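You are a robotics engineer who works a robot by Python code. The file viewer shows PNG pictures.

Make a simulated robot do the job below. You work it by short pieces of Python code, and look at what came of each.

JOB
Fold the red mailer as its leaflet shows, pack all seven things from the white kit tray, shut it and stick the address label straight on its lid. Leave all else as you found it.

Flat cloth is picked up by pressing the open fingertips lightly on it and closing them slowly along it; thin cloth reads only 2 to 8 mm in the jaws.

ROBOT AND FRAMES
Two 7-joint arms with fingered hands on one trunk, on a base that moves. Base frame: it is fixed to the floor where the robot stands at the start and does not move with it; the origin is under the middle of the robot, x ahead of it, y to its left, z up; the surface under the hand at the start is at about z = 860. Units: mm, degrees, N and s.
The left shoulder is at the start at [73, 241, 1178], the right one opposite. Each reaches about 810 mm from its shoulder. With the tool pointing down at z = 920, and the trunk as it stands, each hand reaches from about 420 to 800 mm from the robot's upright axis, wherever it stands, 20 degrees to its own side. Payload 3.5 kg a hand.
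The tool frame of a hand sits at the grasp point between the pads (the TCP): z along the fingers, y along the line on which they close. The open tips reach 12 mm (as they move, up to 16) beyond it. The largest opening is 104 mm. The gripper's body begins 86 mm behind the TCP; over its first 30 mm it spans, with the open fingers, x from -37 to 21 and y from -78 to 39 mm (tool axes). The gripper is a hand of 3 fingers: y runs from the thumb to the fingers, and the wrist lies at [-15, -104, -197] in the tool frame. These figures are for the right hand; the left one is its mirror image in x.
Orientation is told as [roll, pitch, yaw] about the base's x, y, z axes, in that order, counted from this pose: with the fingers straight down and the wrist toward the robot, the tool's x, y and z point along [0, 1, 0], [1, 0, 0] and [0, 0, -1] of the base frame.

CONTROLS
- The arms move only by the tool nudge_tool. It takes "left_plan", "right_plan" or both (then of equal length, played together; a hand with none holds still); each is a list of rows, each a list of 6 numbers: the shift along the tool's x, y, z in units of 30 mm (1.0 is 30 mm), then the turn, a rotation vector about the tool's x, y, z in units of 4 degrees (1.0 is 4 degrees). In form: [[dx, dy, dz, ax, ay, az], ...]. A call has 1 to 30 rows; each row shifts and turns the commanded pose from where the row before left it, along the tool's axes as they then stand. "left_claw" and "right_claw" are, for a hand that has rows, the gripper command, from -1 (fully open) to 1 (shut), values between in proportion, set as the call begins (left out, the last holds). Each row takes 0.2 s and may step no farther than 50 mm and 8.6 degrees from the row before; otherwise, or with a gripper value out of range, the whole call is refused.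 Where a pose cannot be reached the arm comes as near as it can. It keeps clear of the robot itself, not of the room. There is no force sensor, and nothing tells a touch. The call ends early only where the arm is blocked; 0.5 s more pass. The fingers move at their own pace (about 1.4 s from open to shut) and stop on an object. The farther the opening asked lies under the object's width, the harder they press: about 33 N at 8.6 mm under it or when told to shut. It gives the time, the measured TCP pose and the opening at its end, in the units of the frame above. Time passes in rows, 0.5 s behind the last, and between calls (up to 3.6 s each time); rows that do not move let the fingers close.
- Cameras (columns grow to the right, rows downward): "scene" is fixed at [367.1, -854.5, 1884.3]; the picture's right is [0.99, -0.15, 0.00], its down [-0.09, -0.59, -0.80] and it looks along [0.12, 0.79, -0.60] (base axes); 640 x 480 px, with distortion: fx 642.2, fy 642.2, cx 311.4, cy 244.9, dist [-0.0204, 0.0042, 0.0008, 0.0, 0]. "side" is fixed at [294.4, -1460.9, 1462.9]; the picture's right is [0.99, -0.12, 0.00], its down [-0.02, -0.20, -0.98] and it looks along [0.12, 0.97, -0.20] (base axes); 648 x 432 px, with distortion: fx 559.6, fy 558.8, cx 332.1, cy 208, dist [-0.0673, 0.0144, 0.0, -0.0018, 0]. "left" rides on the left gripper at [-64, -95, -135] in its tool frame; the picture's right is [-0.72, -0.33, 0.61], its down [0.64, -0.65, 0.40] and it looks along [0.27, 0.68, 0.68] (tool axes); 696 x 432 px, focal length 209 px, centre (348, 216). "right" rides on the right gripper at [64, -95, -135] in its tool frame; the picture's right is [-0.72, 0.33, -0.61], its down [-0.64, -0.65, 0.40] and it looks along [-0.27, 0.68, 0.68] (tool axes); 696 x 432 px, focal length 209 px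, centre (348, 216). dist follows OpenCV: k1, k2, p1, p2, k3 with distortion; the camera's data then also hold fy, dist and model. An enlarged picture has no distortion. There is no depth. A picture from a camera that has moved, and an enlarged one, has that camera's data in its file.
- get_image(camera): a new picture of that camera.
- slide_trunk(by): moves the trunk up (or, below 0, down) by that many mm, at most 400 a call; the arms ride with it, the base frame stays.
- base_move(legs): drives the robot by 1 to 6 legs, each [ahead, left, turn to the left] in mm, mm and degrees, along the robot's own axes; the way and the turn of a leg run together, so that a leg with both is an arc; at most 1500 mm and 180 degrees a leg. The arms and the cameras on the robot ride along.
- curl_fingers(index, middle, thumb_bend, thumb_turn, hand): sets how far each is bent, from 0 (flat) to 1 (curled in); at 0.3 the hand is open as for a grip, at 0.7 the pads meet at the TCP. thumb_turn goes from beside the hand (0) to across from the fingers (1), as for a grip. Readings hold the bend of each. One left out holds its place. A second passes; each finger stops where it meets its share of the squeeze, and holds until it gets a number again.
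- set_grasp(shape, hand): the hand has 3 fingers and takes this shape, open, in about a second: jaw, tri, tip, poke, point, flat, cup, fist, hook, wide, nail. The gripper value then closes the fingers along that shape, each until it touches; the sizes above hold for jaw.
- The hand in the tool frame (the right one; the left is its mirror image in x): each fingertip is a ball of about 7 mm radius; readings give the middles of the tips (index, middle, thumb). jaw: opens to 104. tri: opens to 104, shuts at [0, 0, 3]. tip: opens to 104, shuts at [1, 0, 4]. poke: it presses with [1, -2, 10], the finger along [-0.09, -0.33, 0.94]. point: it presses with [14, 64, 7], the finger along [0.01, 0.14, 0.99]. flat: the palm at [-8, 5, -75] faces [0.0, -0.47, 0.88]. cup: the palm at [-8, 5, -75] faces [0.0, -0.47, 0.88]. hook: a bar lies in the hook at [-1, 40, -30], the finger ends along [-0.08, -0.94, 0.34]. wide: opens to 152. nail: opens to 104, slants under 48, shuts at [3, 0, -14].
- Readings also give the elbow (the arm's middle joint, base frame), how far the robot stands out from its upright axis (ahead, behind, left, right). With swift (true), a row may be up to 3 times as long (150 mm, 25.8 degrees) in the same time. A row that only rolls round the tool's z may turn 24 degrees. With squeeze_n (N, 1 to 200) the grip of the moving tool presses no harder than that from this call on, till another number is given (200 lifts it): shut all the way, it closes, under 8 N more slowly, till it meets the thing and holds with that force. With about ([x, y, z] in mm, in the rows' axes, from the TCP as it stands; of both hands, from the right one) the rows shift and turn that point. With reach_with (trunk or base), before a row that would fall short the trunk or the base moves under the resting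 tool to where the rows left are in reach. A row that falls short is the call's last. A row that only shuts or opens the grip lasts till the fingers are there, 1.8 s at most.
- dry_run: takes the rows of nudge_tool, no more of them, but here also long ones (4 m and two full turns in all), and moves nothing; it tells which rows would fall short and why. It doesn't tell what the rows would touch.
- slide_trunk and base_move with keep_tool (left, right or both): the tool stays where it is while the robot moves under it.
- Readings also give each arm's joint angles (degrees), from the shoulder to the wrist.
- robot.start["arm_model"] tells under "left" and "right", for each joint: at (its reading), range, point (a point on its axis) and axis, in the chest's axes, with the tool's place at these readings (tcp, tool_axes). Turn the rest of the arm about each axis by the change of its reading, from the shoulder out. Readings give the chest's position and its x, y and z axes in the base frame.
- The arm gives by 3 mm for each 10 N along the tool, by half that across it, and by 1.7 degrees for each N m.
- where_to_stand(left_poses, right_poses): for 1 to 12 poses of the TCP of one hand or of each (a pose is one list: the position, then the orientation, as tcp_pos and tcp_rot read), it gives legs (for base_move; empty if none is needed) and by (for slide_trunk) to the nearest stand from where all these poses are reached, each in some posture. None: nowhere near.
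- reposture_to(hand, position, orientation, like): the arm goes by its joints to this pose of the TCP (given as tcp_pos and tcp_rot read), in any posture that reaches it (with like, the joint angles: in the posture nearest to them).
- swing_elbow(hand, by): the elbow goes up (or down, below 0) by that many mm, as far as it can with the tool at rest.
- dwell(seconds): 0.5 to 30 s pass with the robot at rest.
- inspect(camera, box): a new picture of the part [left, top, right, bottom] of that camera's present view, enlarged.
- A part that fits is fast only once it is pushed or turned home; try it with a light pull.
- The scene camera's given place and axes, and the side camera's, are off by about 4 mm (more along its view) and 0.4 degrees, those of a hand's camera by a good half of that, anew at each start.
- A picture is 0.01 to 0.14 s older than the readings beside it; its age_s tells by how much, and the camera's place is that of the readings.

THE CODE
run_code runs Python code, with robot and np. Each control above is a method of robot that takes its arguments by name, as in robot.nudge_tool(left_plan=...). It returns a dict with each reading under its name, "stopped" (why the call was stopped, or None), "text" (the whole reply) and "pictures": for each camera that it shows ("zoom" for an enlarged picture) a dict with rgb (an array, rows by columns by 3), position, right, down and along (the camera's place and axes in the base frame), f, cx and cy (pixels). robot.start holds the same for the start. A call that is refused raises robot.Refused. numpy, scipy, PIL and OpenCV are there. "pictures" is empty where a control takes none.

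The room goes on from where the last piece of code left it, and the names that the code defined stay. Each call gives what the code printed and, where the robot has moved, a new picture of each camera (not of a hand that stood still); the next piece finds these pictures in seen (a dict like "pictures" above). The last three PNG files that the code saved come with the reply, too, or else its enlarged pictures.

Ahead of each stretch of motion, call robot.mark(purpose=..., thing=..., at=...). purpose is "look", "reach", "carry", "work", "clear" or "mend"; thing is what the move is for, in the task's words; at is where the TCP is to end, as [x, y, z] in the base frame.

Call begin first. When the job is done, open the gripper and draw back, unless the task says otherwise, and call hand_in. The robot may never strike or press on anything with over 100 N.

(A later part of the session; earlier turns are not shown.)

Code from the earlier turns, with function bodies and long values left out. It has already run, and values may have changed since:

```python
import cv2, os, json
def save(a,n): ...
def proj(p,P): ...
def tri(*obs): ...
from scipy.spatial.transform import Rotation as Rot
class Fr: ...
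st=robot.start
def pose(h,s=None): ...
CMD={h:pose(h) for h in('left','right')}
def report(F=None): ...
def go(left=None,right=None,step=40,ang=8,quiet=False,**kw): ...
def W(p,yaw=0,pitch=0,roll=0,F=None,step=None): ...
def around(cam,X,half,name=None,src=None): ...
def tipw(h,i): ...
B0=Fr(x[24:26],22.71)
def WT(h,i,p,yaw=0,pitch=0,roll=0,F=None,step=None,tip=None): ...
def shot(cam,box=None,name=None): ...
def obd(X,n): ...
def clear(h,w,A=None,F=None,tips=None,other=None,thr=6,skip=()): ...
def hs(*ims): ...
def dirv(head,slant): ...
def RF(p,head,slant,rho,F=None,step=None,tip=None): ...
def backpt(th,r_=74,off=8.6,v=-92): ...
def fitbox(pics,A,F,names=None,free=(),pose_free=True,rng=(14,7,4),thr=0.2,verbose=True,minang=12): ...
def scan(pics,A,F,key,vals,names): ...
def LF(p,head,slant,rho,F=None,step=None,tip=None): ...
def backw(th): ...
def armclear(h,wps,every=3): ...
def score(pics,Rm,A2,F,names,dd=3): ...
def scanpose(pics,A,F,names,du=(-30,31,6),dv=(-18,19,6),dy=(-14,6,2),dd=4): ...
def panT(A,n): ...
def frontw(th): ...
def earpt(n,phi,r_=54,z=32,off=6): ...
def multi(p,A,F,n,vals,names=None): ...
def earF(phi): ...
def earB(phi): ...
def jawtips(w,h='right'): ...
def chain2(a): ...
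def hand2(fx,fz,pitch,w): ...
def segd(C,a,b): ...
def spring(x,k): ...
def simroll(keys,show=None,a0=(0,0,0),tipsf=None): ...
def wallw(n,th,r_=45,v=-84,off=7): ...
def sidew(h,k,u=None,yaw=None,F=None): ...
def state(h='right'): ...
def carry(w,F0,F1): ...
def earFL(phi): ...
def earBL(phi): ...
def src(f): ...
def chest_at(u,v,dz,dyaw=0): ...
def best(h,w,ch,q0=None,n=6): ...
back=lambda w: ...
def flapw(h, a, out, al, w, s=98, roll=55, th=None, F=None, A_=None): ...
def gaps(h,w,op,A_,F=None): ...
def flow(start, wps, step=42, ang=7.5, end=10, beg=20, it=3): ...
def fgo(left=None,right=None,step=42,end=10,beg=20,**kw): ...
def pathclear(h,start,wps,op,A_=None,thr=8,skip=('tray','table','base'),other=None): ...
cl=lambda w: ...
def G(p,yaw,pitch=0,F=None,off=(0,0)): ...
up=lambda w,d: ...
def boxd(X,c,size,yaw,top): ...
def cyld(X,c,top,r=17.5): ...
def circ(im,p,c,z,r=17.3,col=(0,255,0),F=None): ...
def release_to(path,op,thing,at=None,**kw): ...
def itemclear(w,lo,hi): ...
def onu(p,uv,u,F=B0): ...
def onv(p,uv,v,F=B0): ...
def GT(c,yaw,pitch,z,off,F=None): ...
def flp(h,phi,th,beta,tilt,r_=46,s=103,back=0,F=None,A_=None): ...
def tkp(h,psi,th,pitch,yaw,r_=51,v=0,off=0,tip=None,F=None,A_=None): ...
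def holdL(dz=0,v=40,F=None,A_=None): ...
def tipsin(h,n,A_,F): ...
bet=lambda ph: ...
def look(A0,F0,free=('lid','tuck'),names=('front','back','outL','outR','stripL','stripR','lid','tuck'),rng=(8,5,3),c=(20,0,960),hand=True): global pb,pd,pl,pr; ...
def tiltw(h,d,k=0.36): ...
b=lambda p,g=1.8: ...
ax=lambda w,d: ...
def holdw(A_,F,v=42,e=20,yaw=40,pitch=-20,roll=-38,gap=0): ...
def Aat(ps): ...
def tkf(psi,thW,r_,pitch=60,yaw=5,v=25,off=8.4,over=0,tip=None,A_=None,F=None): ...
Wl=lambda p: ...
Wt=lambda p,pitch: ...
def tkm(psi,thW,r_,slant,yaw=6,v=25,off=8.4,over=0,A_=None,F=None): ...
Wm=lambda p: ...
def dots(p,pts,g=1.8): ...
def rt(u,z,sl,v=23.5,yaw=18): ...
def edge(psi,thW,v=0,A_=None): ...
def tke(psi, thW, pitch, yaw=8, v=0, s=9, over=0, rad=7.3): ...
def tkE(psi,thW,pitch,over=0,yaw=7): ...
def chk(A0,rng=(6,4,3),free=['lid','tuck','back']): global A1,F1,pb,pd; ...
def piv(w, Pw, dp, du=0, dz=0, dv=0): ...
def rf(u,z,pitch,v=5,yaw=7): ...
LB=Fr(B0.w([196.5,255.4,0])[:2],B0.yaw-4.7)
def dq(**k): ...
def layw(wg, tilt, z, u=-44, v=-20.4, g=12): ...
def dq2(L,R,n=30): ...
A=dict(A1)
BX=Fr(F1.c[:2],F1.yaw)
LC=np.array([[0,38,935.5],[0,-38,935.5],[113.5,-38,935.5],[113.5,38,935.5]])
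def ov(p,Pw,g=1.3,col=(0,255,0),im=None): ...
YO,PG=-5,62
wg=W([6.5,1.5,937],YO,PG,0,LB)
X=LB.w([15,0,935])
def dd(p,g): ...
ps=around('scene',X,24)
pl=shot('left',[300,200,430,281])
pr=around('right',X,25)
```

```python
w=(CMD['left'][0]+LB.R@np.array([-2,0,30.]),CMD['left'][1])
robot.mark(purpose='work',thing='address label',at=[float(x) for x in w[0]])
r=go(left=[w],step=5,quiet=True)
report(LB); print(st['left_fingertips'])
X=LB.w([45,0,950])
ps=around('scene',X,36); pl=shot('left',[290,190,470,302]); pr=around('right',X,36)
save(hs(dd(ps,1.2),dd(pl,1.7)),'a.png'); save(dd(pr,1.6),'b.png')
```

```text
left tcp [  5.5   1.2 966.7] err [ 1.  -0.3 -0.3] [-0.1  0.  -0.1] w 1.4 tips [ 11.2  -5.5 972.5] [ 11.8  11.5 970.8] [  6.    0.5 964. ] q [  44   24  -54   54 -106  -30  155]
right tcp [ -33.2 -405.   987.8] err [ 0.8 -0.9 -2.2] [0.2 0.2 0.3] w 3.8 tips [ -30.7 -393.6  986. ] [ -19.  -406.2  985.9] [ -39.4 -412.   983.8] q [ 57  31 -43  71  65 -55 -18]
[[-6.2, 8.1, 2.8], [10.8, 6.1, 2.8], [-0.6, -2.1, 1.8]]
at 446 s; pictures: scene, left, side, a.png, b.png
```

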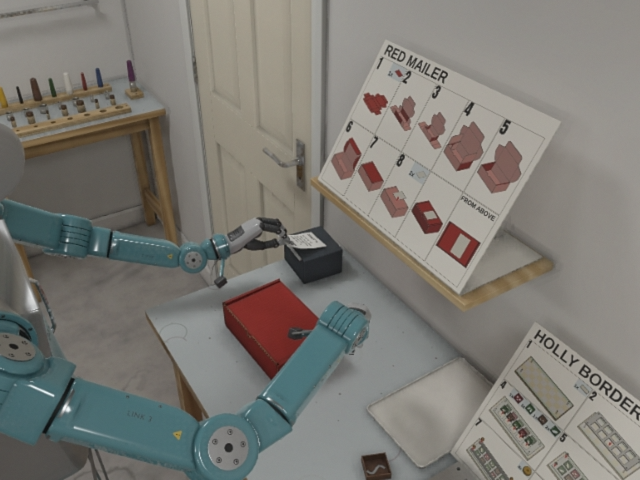

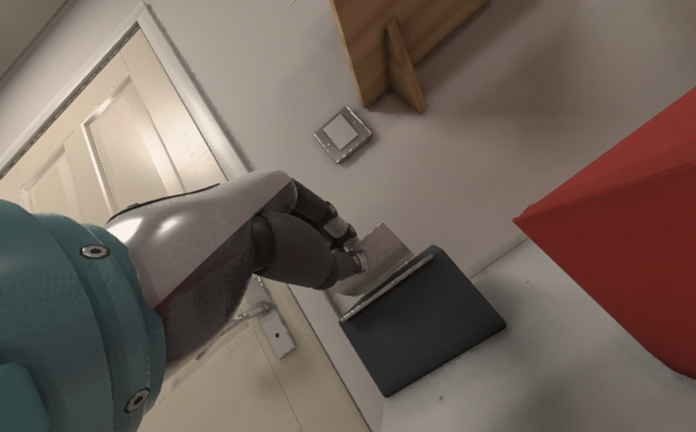

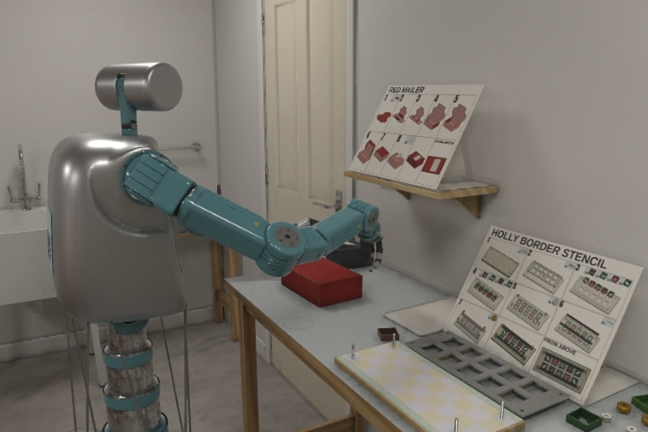

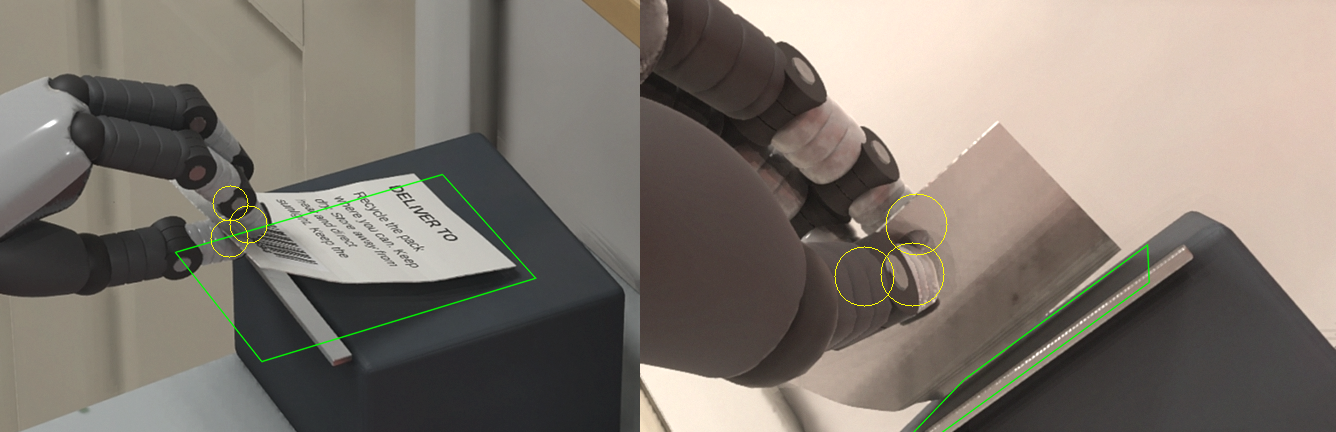

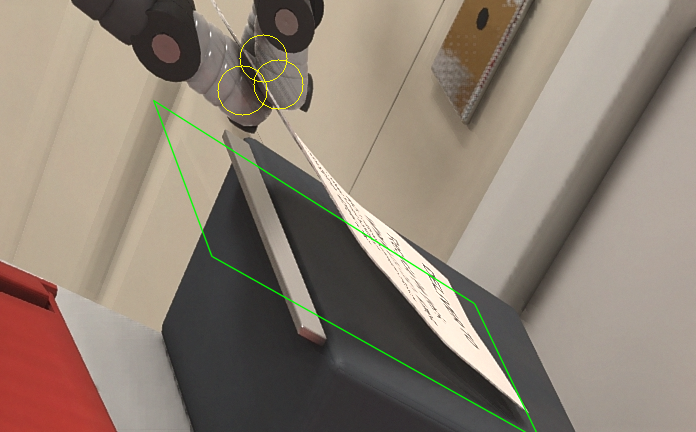

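```python
P0=LB.l(CMD['left'][0])
wh=W([-48,-20,1030],YO,68,0,BX)
Lp=[W([-8,1.5,1035],YO,64,0,LB),W([-60,-60,1050],YO,66,0,LB),up(wh,18),wh]
print(dq(left=Lp+[up(wh,-65)]))
pathclear('left',CMD['left'],Lp,0,thr=20,other=(pose('right'),))
robot.mark(purpose='carry',thing='address label',at=[float(x) for x in wh[0]])
r=go(left=flow(CMD['left'],Lp,22,end=8,beg=10),ang=8.5,quiet=True)
report(BX); print(st['left_fingertips'])
X=BX.w([0,-20,975])
ps=around('scene',X,55); pq=around('side',X,40); pl=shot('left',[250,130,590,341]); pr=shot('right',[0,0,400,248])
save(hs(b(ps,1.2),b(pq,1.3)),'a.png'); save(hs(b(pl,1.5),b(pr,1.5)),'b.png')
```

```text
every row is in reach
   clear
left tcp [ -45.7  -22.1 1030.1] err [ 2.3 -2.1  0.1] [-0.2  0.  -0.1] w 0.1 tips [ -40.6  -28.8 1036.6] [ -39.9  -11.8 1034.7] [ -43.7  -22.3 1025.9] q [ 20   2 -53  91 -89 -51  91]
right tcp [  45.1 -200.8  987.6] err [ 0.7 -0.8 -2.4] [0.2 0.2 0.3] w 3.8 tips [  49.1 -189.8  985.8] [  59.1 -203.8  985.7] [  38.1 -206.9  983.6] q [ 57  31 -43  71  65 -55 -18]
[[-6.2, 8.1, 2.8], [10.8, 6.1, 2.8], [0.0, -3.2, 3.4]]
at 450 s; pictures: scene, left, side, a.png, b.png
```

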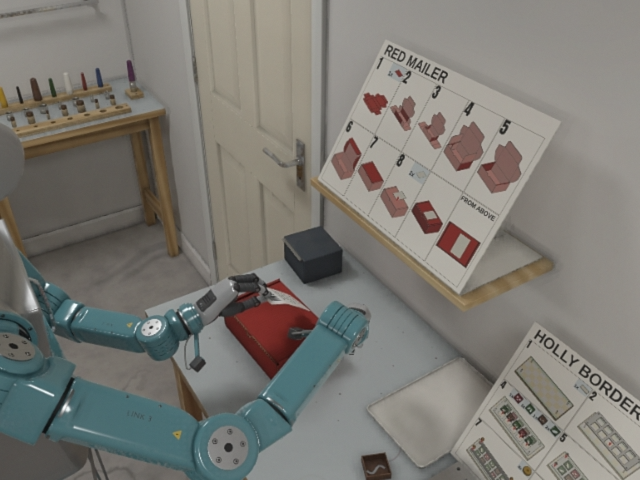

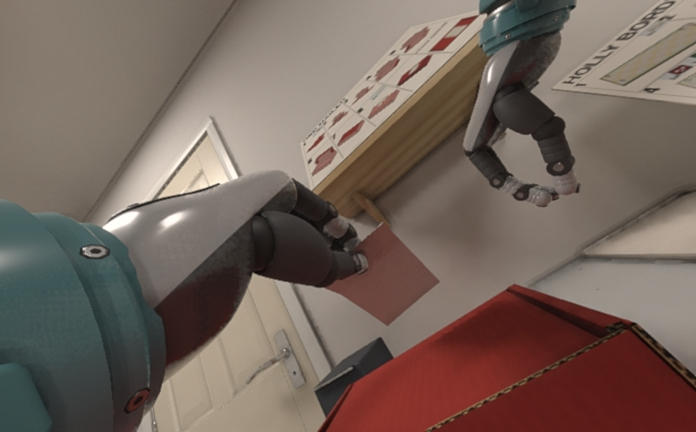

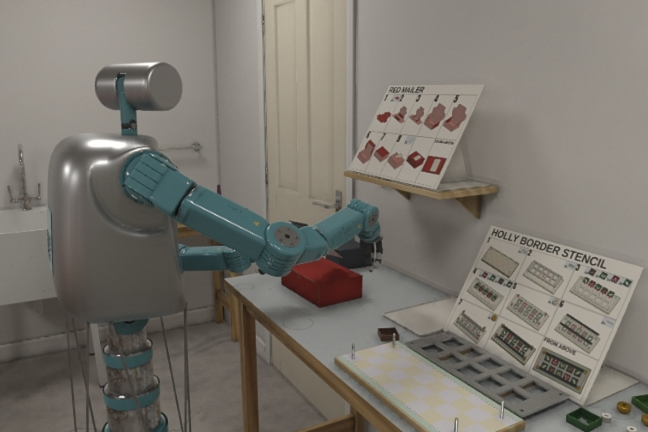

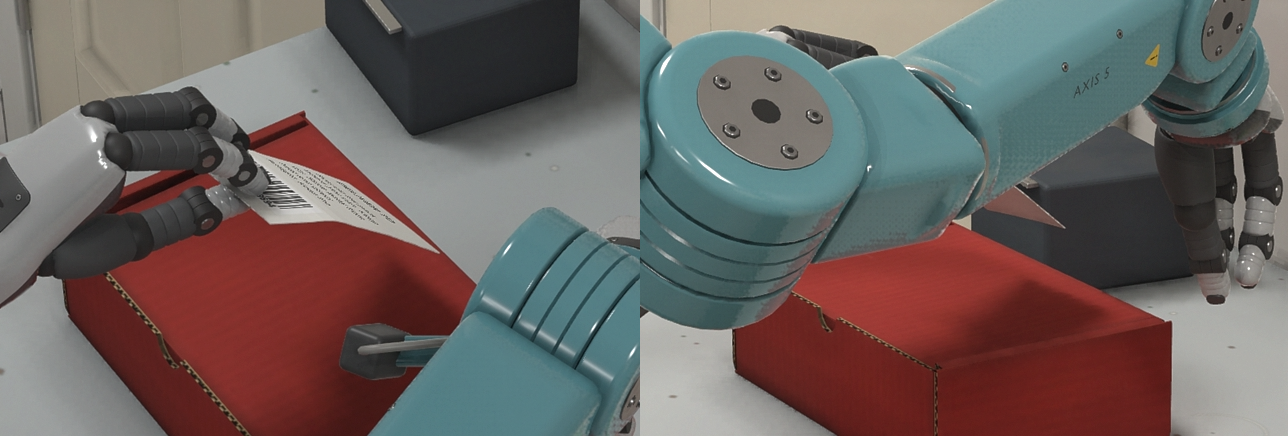

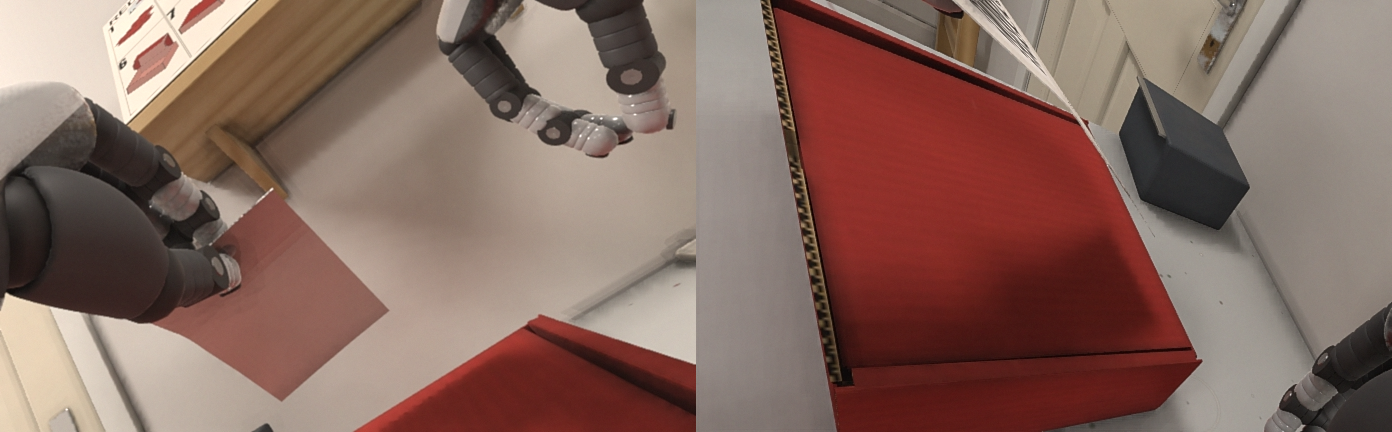

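```python
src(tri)
X=BX.w([-5,-20,1005])
ps=around('scene',X,24); pq=around('side',BX.w([35,-40,985]),18); pl=shot('left',[310,210,500,328]); pr=shot('right',[130,0,330,124])
save(b(ps,1.2),'a.png'); save(hs(b(pl,1.5),b(pq,1.3)),'b.png'); save(b(pr,1.5),'c.png')
print(ps['rgb'].shape,pq['rgb'].shape,pl['rgb'].shape)
```

```text
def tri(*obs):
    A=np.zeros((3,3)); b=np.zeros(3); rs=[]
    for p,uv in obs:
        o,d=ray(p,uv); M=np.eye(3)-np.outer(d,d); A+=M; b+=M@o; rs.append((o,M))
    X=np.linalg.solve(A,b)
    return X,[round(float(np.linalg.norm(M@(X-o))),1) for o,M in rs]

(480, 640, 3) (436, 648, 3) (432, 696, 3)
at 450 s; pictures: a.png, b.png, c.png
```

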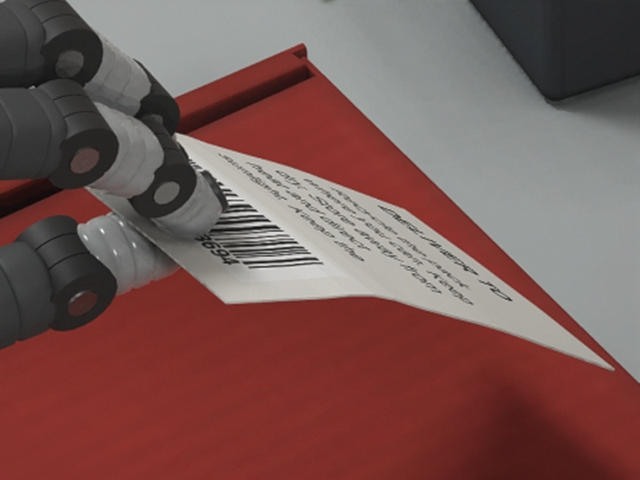

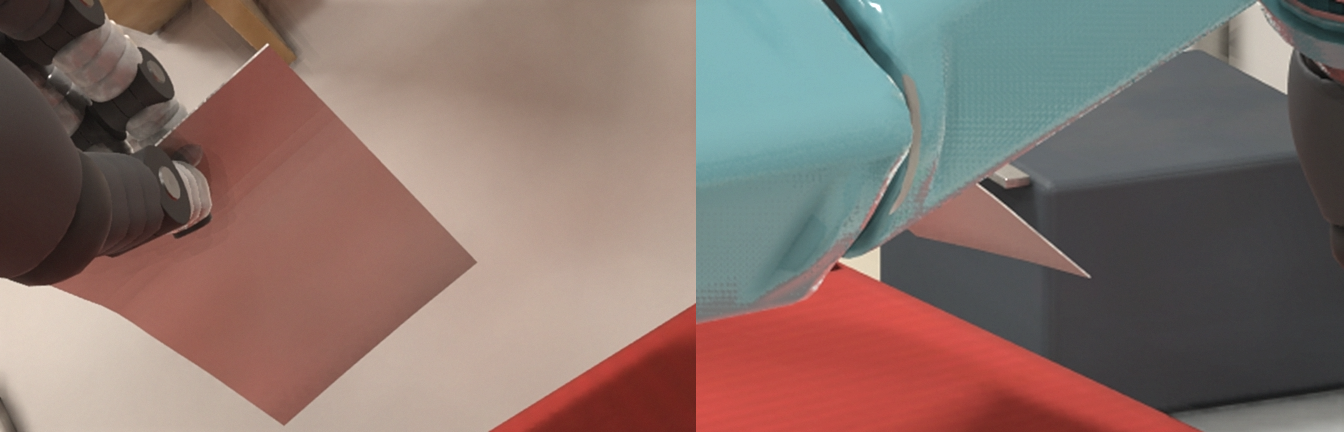

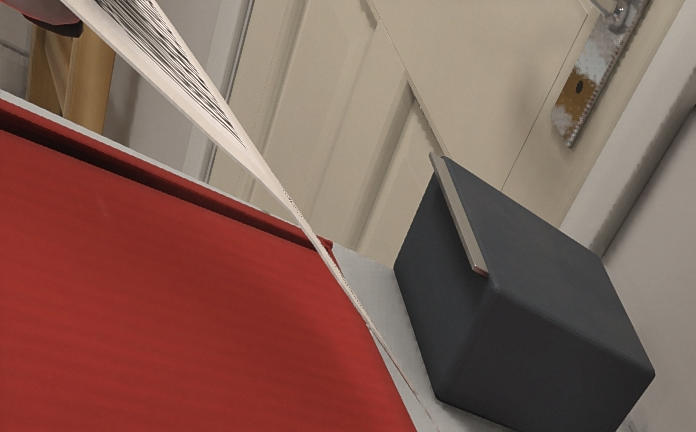

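```python
NR,e1=tri((ps,(225,304)),(pl,(267,43)))
FR,e2=tri((ps,(615,370)),(pl,(477,262)),(pq,(1091-696,277)))
FRb,e2b=tri((ps,(615,370)),(pl,(477,262)))
FL,e3=tri((ps,(409,203)),(pl,(284,425)))
FL2,e4=tri((ps,(409,203)),(pl,(284,425)),(pq,(913-696,236)))
for n_,P,e in(('NR',NR,e1),('FR',FR,e2),('FRb',FRb,e2b),('FL',FL,e3),('FL2',FL2,e4)): print(n_,BX.l(P).round(1),e)
print('far edge',np.linalg.norm(FR-FL),'side',np.linalg.norm(FR-NR))
for t in (3,):
    print(proj(pq,FL),proj(pr,FL),proj(pr,FR),proj(pr,NR))
# the lid seen by the same cameras
pb=around('scene',BX.w([0,0,930]),70); pd=around('side',BX.w([0,0,900]),45); prf=shot('right',[0,0,440,273]); plf=shot('left',[300,200,674,432])
for ps_ in ([pb,pd],[pb],[prf],[pb,pd,prf,plf]):
    A1,F1=fitbox(ps_,A,BX,names=['front','back','outL','outR','stripL','stripR'],free=[],rng=(4,3))
```

```text
NR [ -50.9  -57.5 1039. ] [0.6, 0.6]
FR [ 43.1 -58.4 974.2] [0.5, 0.3, 0.5]
FRb [ 43.  -58.4 973.9] [0.3, 0.3]
FL [ 41.1  18.4 966.8] [0.1, 0.1]
FL2 [ 39.9  18.3 967. ] [1.0, 0.2, 1.2]
far edge 77.2184819452917 side 114.17019512280726
[225.4 235.5] [359.4 306.4] [466.5 476.9] [ 31.9 -19.5]
n [79, 111] med 0.61 centre [75.3 51.9] dyaw 2.98 {}
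n [95] med 0.32 centre [75.5 52.7] dyaw 2.80 {}
n [92] med 0.24 centre [76.9 54.7] dyaw 2.82 {}
n [82, 127, 91, 81] med 0.82 centre [75.4 54.5] dyaw 2.44 {}
at 450 s; pictures: 901_zoom.png, 902_zoom.png, 903_zoom.png
```

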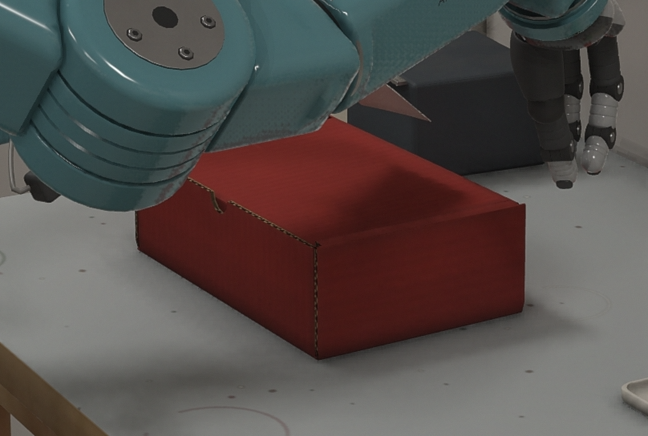

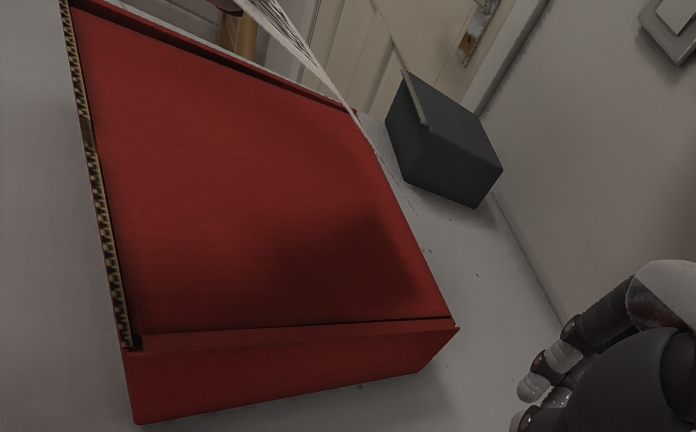

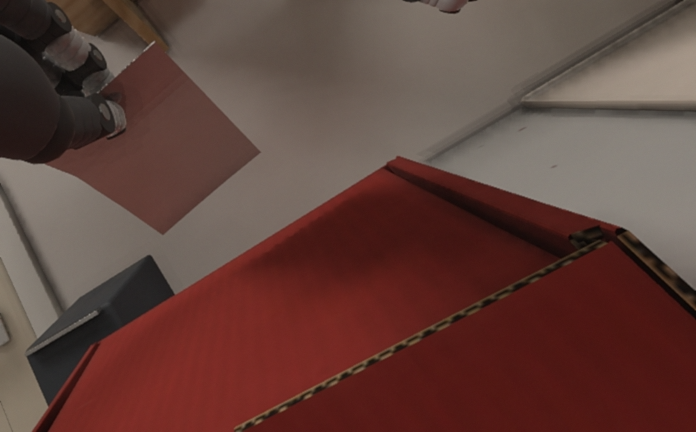

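```python
BX=Fr(B0.w([75.4,52.8,0])[:2],B0.yaw+2.85)
d=(FR-NR)/np.linalg.norm(FR-NR); wv=(FL-FR)/np.linalg.norm(FL-FR)
U,S,Vt=np.linalg.svd(np.c_[d*1.5,wv,np.cross(d,wv)]); Lab=U@Vt
M=(FR+FL)/2
Pc,Rc=CMD['left']
Mloc=Rc.T@(M-Pc); Lloc=Rc.T@Lab; print(Mloc,Lloc.round(3))
def lay(u,v,z,tilt,dyaw=0):
    T=BX.R@Rot.from_euler('z',dyaw,degrees=True).as_matrix()@Rot.from_euler('y',tilt,degrees=True).as_matrix()
    R=T@Lloc.T; return (BX.w([u,v,z])-R@Mloc,R)
w1=lay(56,-20.4,940,27)
print(BX.l(w1[0]),np.degrees(Rot.from_matrix(w1[1]@Rc.T).as_rotvec())@BX.R)
w2=up(w1,-24)
print(clear('left',w2,A,BX,tips=jawtips(0,'left'),thr=25,other=(pose('right'),)))
print(dq(left=[w1,w2]))
robot.mark(purpose='carry',thing='address label',at=[float(x) for x in w1[0]])
r=go(left=flow(CMD['left'],[up(w1,14),w1],12,end=5,beg=8),ang=8.5,quiet=True)
report(BX); print(st['left_fingertips'])
X=BX.w([0,-20,950])
ps=around('scene',X,30); pq=around('side',X,24); pl=shot('left',[310,210,500,328]); pr=shot('right',[20,0,320,186])
def labpts(w): 
    Mw=w[0]+w[1]@Mloc; L=w[1]@Lloc
    return np.array([Mw+L@[a,c,0] for a,c in((0,38.5),(0,-38.5),(-114.3,-38.5),(-114.3,38.5))])
TG=BX.w(np.array([[56,-20.4+38.5,933.5],[56,-20.4-38.5,933.5],[-58,-20.4-38.5,930.5],[-58,-20.4+38.5,930.5]]))
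def d2(p,g): return ov(p,TG,g,(255,255,0),im=ov(p,labpts(CMD['left']),g))
save(hs(d2(ps,1.2),d2(pq,1.3)),'a.png'); save(hs(d2(pl,1.5),d2(pr,1.5)),'b.png')
```

```text
[  7.8 -21.6 105.5] [[ 0.1  1.   0.1]
 [-0.2 -0.1  1. ]
 [ 1.  -0.1  0.2]]
[-41.2 -22.1 987.1] [ 5.1 -7.6 -1.9]
front/thb0:13 front/thb1:5 front/thb2:13 lid/thb0:13 lid/thb1:6 lid/thb2:8 table/cam:12 table/wrist:16 tuck/thb0:13 tuck/thb1:7 tuck/thb2:15
every row is in reach
left tcp [-39.1 -22.2 988.1] err [ 2.1 -0.1  1. ] [-0.1  0.3 -0.2] w 0.1 tips [-35.1 -29.6 994.5] [-33.6 -12.6 994.3] [-36.6 -22.1 984.1] q [  24    4  -60   76 -103  -56  109]
right tcp [  44.8 -200.7  987.6] err [ 0.6 -0.9 -2.4] [0.2 0.2 0.3] w 3.8 tips [  48.8 -189.7  985.8] [  58.8 -203.7  985.7] [  37.8 -206.8  983.6] q [ 57  31 -43  71  65 -55 -18]
[[-6.2, 8.1, 2.8], [10.8, 6.1, 2.8], [0.0, -3.2, 3.4]]
at 452 s; pictures: scene, left, side, a.png, b.png
```

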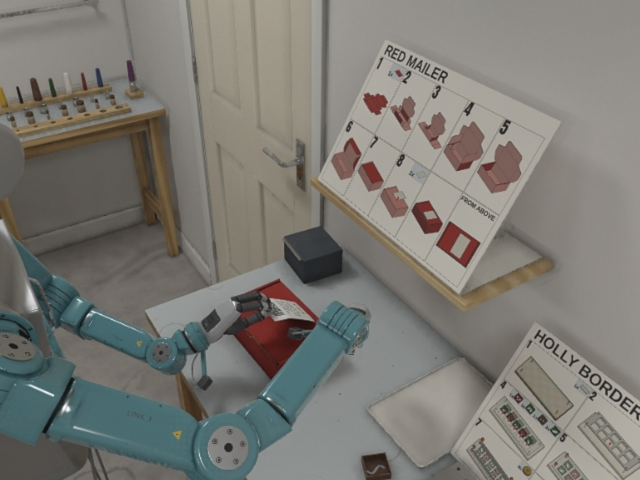

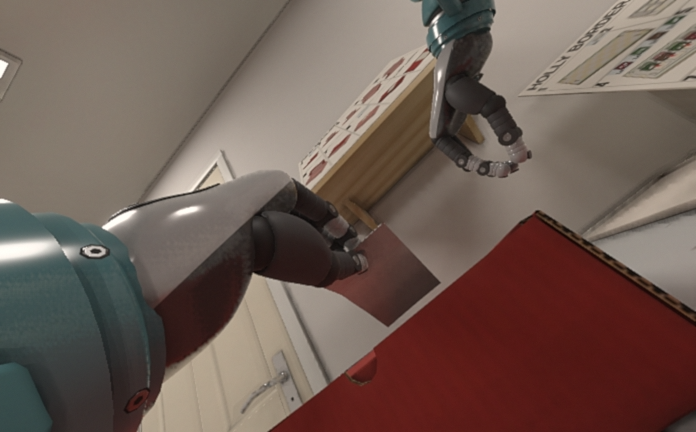

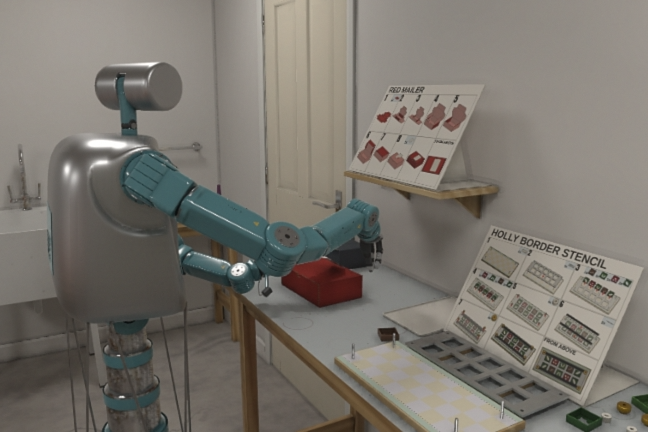

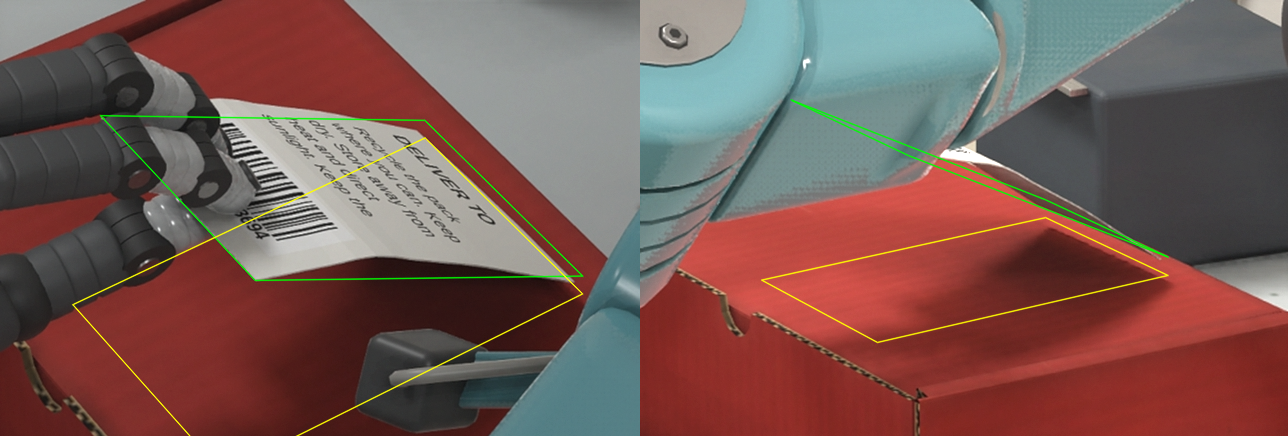

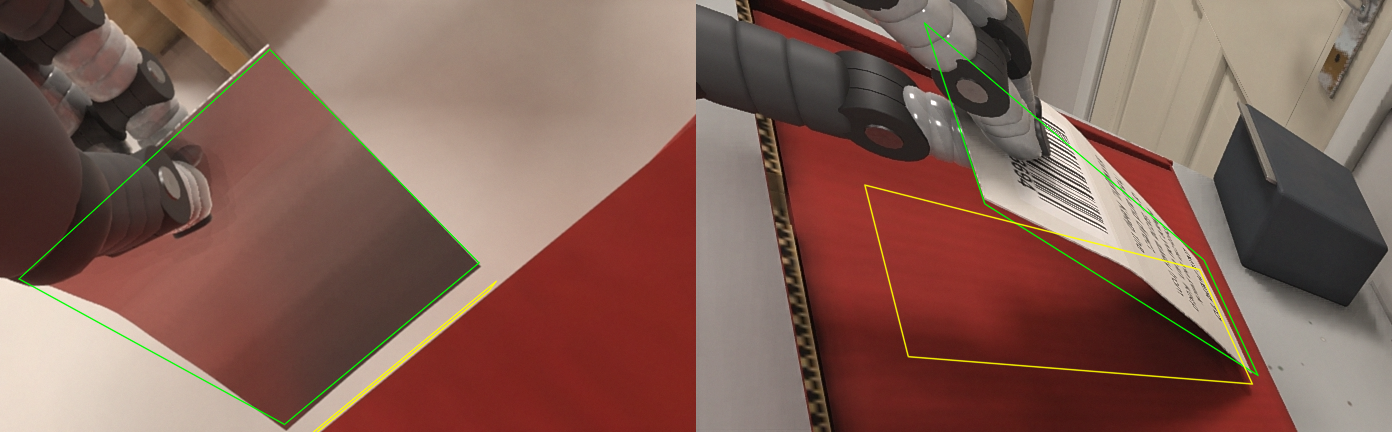

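```python
FR,e1=tri((ps,(575,280)),(pl,(480,266)),(pq,(520,259)))
FL,e2=tri((ps,(418,131)),(pl,(286,429)))
NR,e3=tri((ps,(255,280)),(pl,(267,45)))
NR2,e4=tri((ps,(255,280)),(pl,(267,45)),(pr,(289,204)))
for n_,P,e in(('FR',FR,e1),('FL',FL,e2),('NR',NR,e3),('NR2',NR2,e4)): print(n_,BX.l(P).round(1),e)
q=around('scene',BX.w([54,-20,938]),16); q2=around('right',BX.w([54,-20,938]),36)
save(hs(ov(q,TG,1.2,(255,255,0)),ov(q2,TG,1.5,(255,255,0))),'a.png')
```

```text
FR [ 53.7 -58.4 939.1] [0.3, 0.2, 0.4]
FL [ 53.1  17.3 938.3] [0.4, 0.4]
NR [-46.1 -59.3 992.6] [0.3, 0.3]
NR2 [-46.  -59.4 992.5] [0.1, 0.4, 0.3]
at 452 s; pictures: a.png
```

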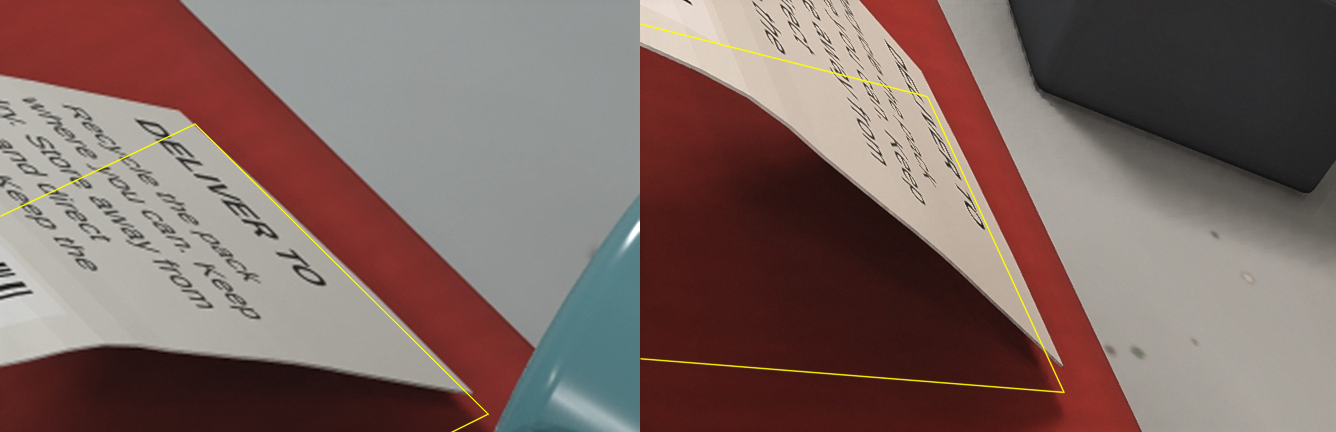

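```python
NM=NR+(FL-FR)/2   # middle of the near edge
w0=piv(CMD['left'],NM,0,du=2.4,dz=-5)
Rz=Rot.from_rotvec(np.radians(-0.4)*np.array([0,0,1.])).as_matrix(); Mw=(FR+FL)/2
w0=(Mw+Rz@(w0[0]-Mw),Rz@w0[1])
N0=NM+BX.R@np.array([2.4,0,-5])
wa=piv(w0,N0,-4,du=-4,dz=-13); wb=piv(w0,N0,-9,du=-6.5,dz=-25)
print(BX.l(NM),BX.l(wb[0]),clear('left',wb,A,BX,tips=jawtips(0,'left'),thr=25))
print(dq(left=[w0,wa,wb]))
robot.mark(purpose='carry',thing='address label',at=[float(x) for x in wb[0]])
r=go(left=[w0+(2.6,),wa+(4.5,),wb+(4.5,)],step=4,quiet=True)
report(BX); print(st['left_fingertips'])
X=BX.w([0,-20,945])
ps=around('scene',X,30); pq=around('side',X,24); pr=shot('right',[20,0,320,186])
save(hs(ov(ps,TG,1.2,(255,255,0)),ov(pq,TG,1.3,(255,255,0))),'a.png'); save(ov(pr,TG,1.5,(255,255,0)),'b.png')
```

```text
[-46.5 -21.5 992.2] [-46.2 -21.5 956.3] front/thb0:20 front/thb1:4 front/thb2:6 lid/idx2:20 lid/mid2:22 lid/thb0:20 lid/thb1:4 lid/thb2:4 tuck/thb0:20 tuck/thb1:6 tuck/thb2:8
every row is in reach
left tcp [-44.7 -21.8 956.6] err [ 1.4 -0.3  0.3] [-0.2  0.1  0.2] w 0.1 tips [-39.8 -29.2 962.4] [-38.4 -12.2 961.9] [-42.9 -21.7 952.3] q [ 21   3 -57  78 -95 -51 103]
right tcp [  45.  -200.7  987.6] err [ 0.8 -0.8 -2.4] [0.2 0.2 0.3] w 3.8 tips [  48.9 -189.7  985.8] [  58.9 -203.6  985.7] [  37.9 -206.7  983.6] q [ 57  31 -43  71  65 -55 -18]
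[[-6.2, 8.1, 2.8], [10.8, 6.1, 2.8], [0.0, -3.2, 3.4]]
at 454 s; pictures: scene, left, side, a.png, b.png
```

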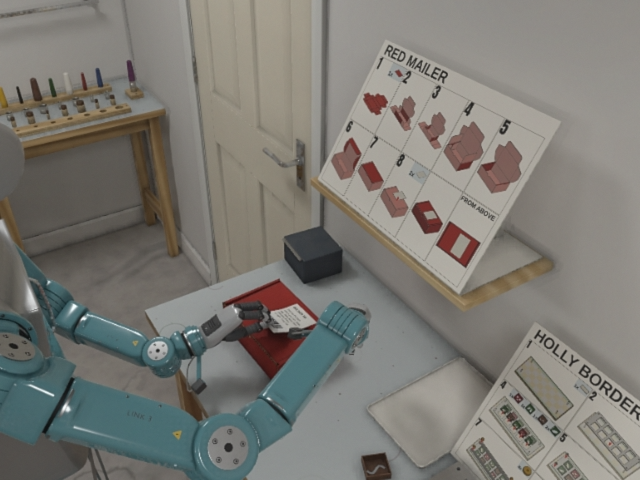

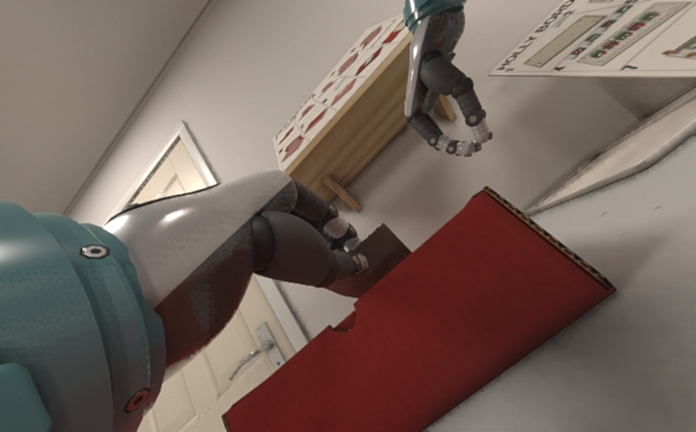

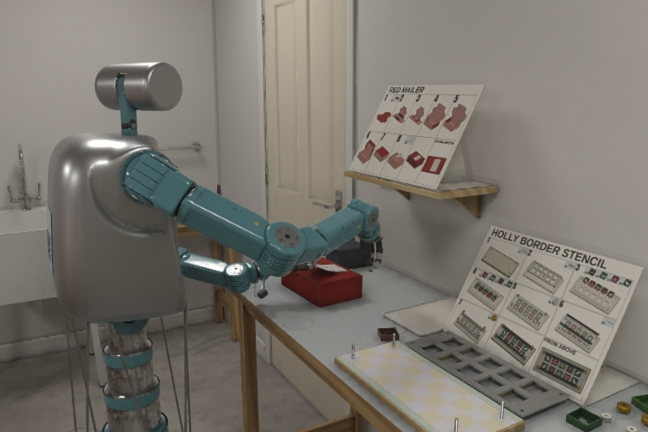

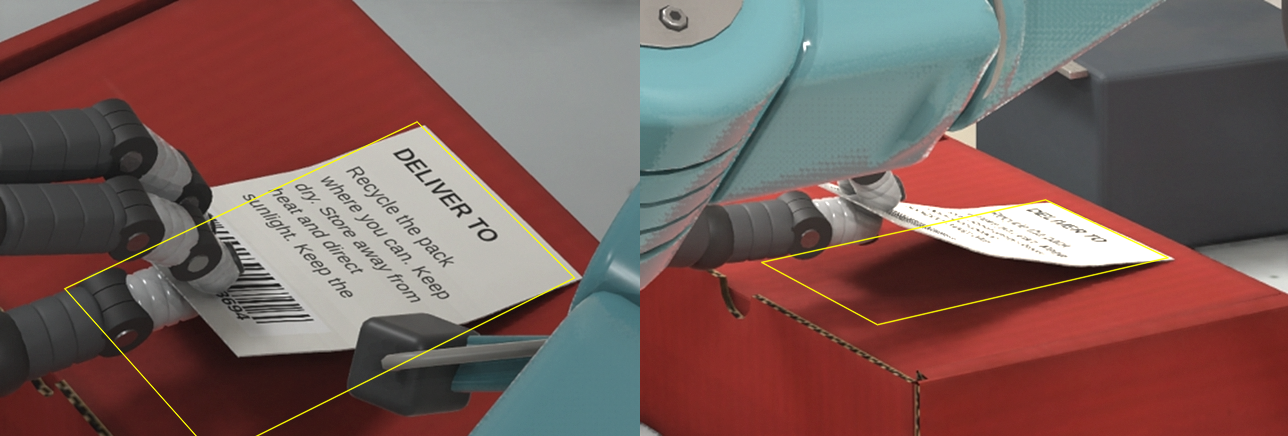

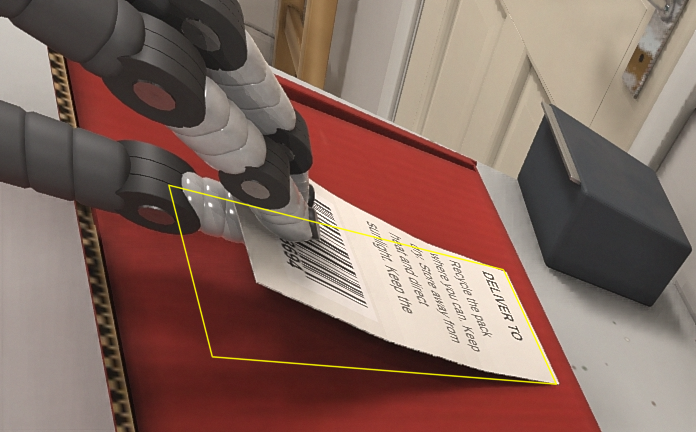

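```python
TR=np.array(st['right_fingertips']); tc=TR.mean(0); print(tc)
lidz=lambda u: 933.5-(56-u)*0.028
def rp_(u,v,h,yaw=45,pitch=2,step=None): return WT('right',0,[u,v,lidz(u)+7+h],yaw,pitch,0,BX,step=step,tip=tc)
wp=[rp_(43,-45,42),rp_(42,-21,22),rp_(42,-21,-3)]
pathclear('right',CMD['right'],wp,4,thr=25,other=(pose('left'),),skip=('tray','table','base','lid','back'))
print(dq(right=wp))
robot.mark(purpose='work',thing='address label',at=[float(x) for x in wp[-1][0]])
r=go(right=flow(CMD['right'],wp,28,end=4,beg=15),ang=8.5,quiet=True)
report(BX); print(st['right_fingertips'])
X=BX.w([0,-20,945])
ps=around('scene',X,30); pq=around('side',X,24); pr=around('right',X,90)
save(hs(ov(ps,TG,1.2,(255,255,0)),ov(pq,TG,1.3,(255,255,0))),'a.png'); save(ov(pr,TG,1.5,(255,255,0)),'b.png')
```

```text
[-1.6  2.8  3.1]
   clear
every row is in reach
left tcp [-44.6 -21.8 956.6] err [ 1.5 -0.3  0.3] [-0.2  0.1  0.2] w 0.1 tips [-39.7 -29.2 962.4] [-38.3 -12.1 961.9] [-42.8 -21.7 952.3] q [ 21   3 -57  78 -95 -51 103]
right tcp [ 40.8 -20.7 944.8] err [2.  1.3 4.7] [ 0.1 -0.  -0.3] w 4.1 tips [ 42.7  -9.4 941.6] [ 54.8 -21.5 941.6] [ 33.3 -28.8 941. ] q [ 64   5 -52  51  56 -56 -17]
[[6.7, 9.1, 3.5], [-10.5, 9.2, 3.5], [-0.5, -11.2, 3.4]]
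at 457 s; pictures: scene, right, side, a.png, b.png
```

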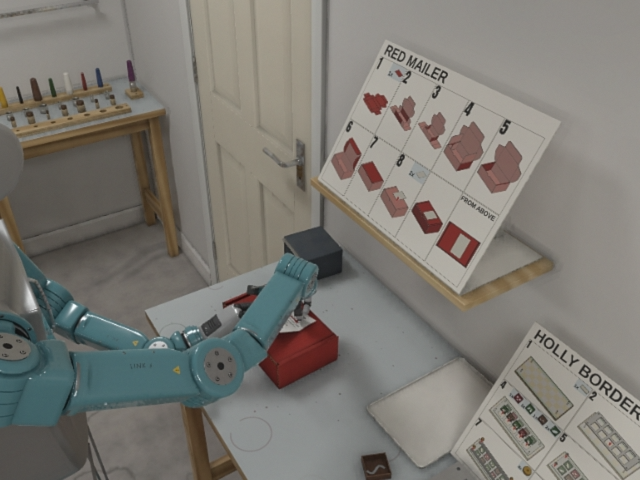

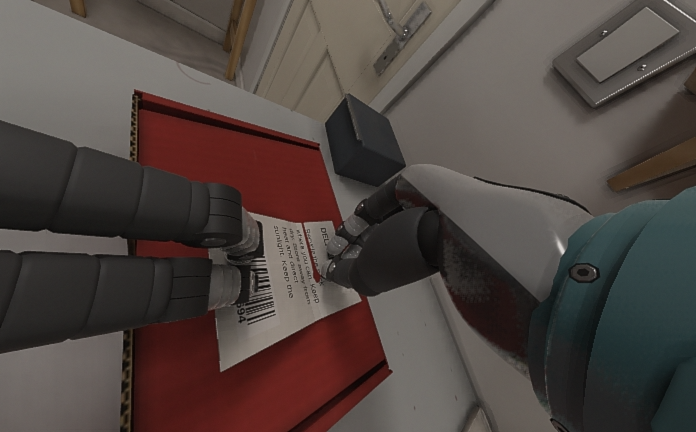

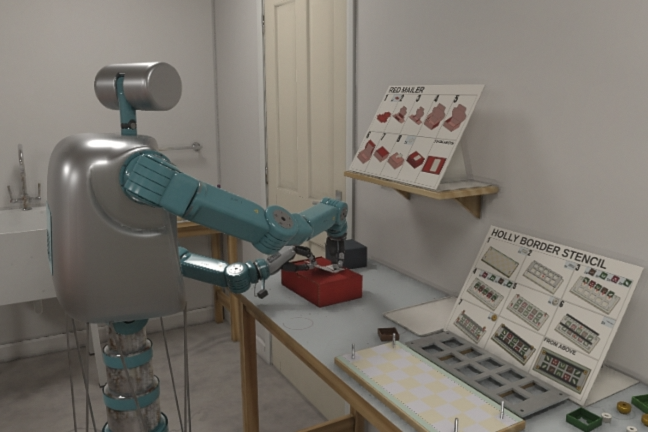

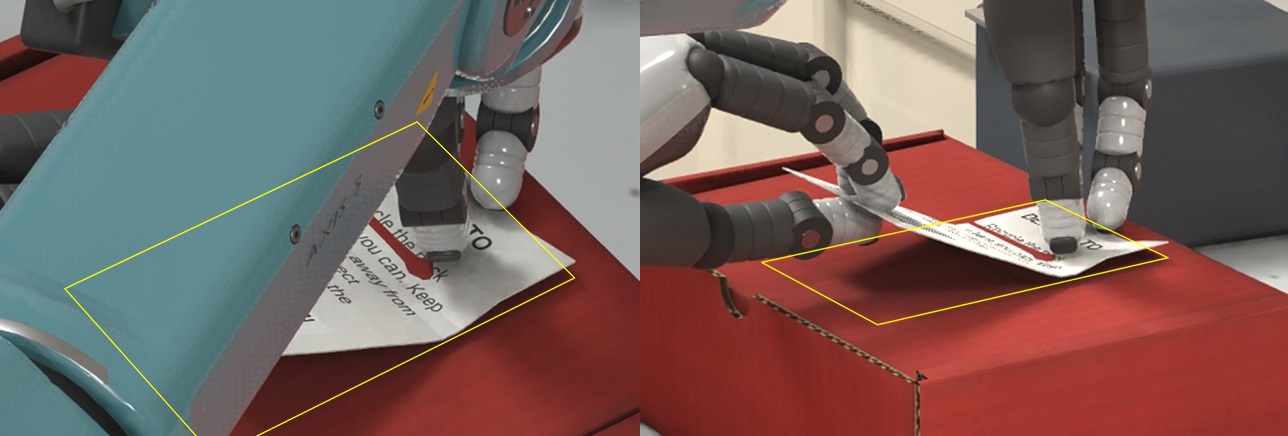

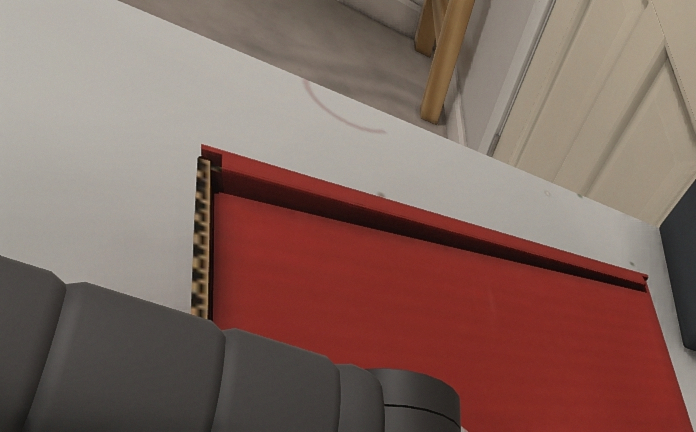

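```python
r=go(right=[up(CMD['right'],4.5)],step=3,quiet=True)
report(BX); print(st['right_fingertips'])
def lk(X=None):
    global ps,pq,pr
    X=BX.w([0,-20,940]) if X is None else X
    ps=around('scene',X,30); pq=around('side',X,24); pr=shot('right',[190,190,440,345])
    save(hs(ov(ps,TG,1.2,(255,255,0)),ov(pq,TG,1.3,(255,255,0))),'a.png'); save(ov(pr,TG,1.5,(255,255,0)),'b.png')
lk()
```

```text
left tcp [-44.6 -21.8 956.6] err [ 1.5 -0.3  0.3] [-0.2  0.1  0.2] w 0.1 tips [-39.7 -29.2 962.4] [-38.3 -12.1 961.9] [-42.8 -21.7 952.3] q [ 21   3 -57  78 -95 -51 103]
right tcp [ 39.9 -22.9 943.4] err [ 1.1 -0.9 -1.2] [ 0.   0.1 -0.2] w 5.6 tips [ 42.4 -12.3 940.7] [ 53.9 -23.7 940.2] [ 33.3 -30.3 940.1] q [ 64   6 -52  52  56 -56 -16]
[[5.7, 9.1, 3.0], [-10.5, 9.2, 3.5], [-0.6, -10.0, 3.0]]
at 458 s; pictures: scene, side, a.png, b.png
```

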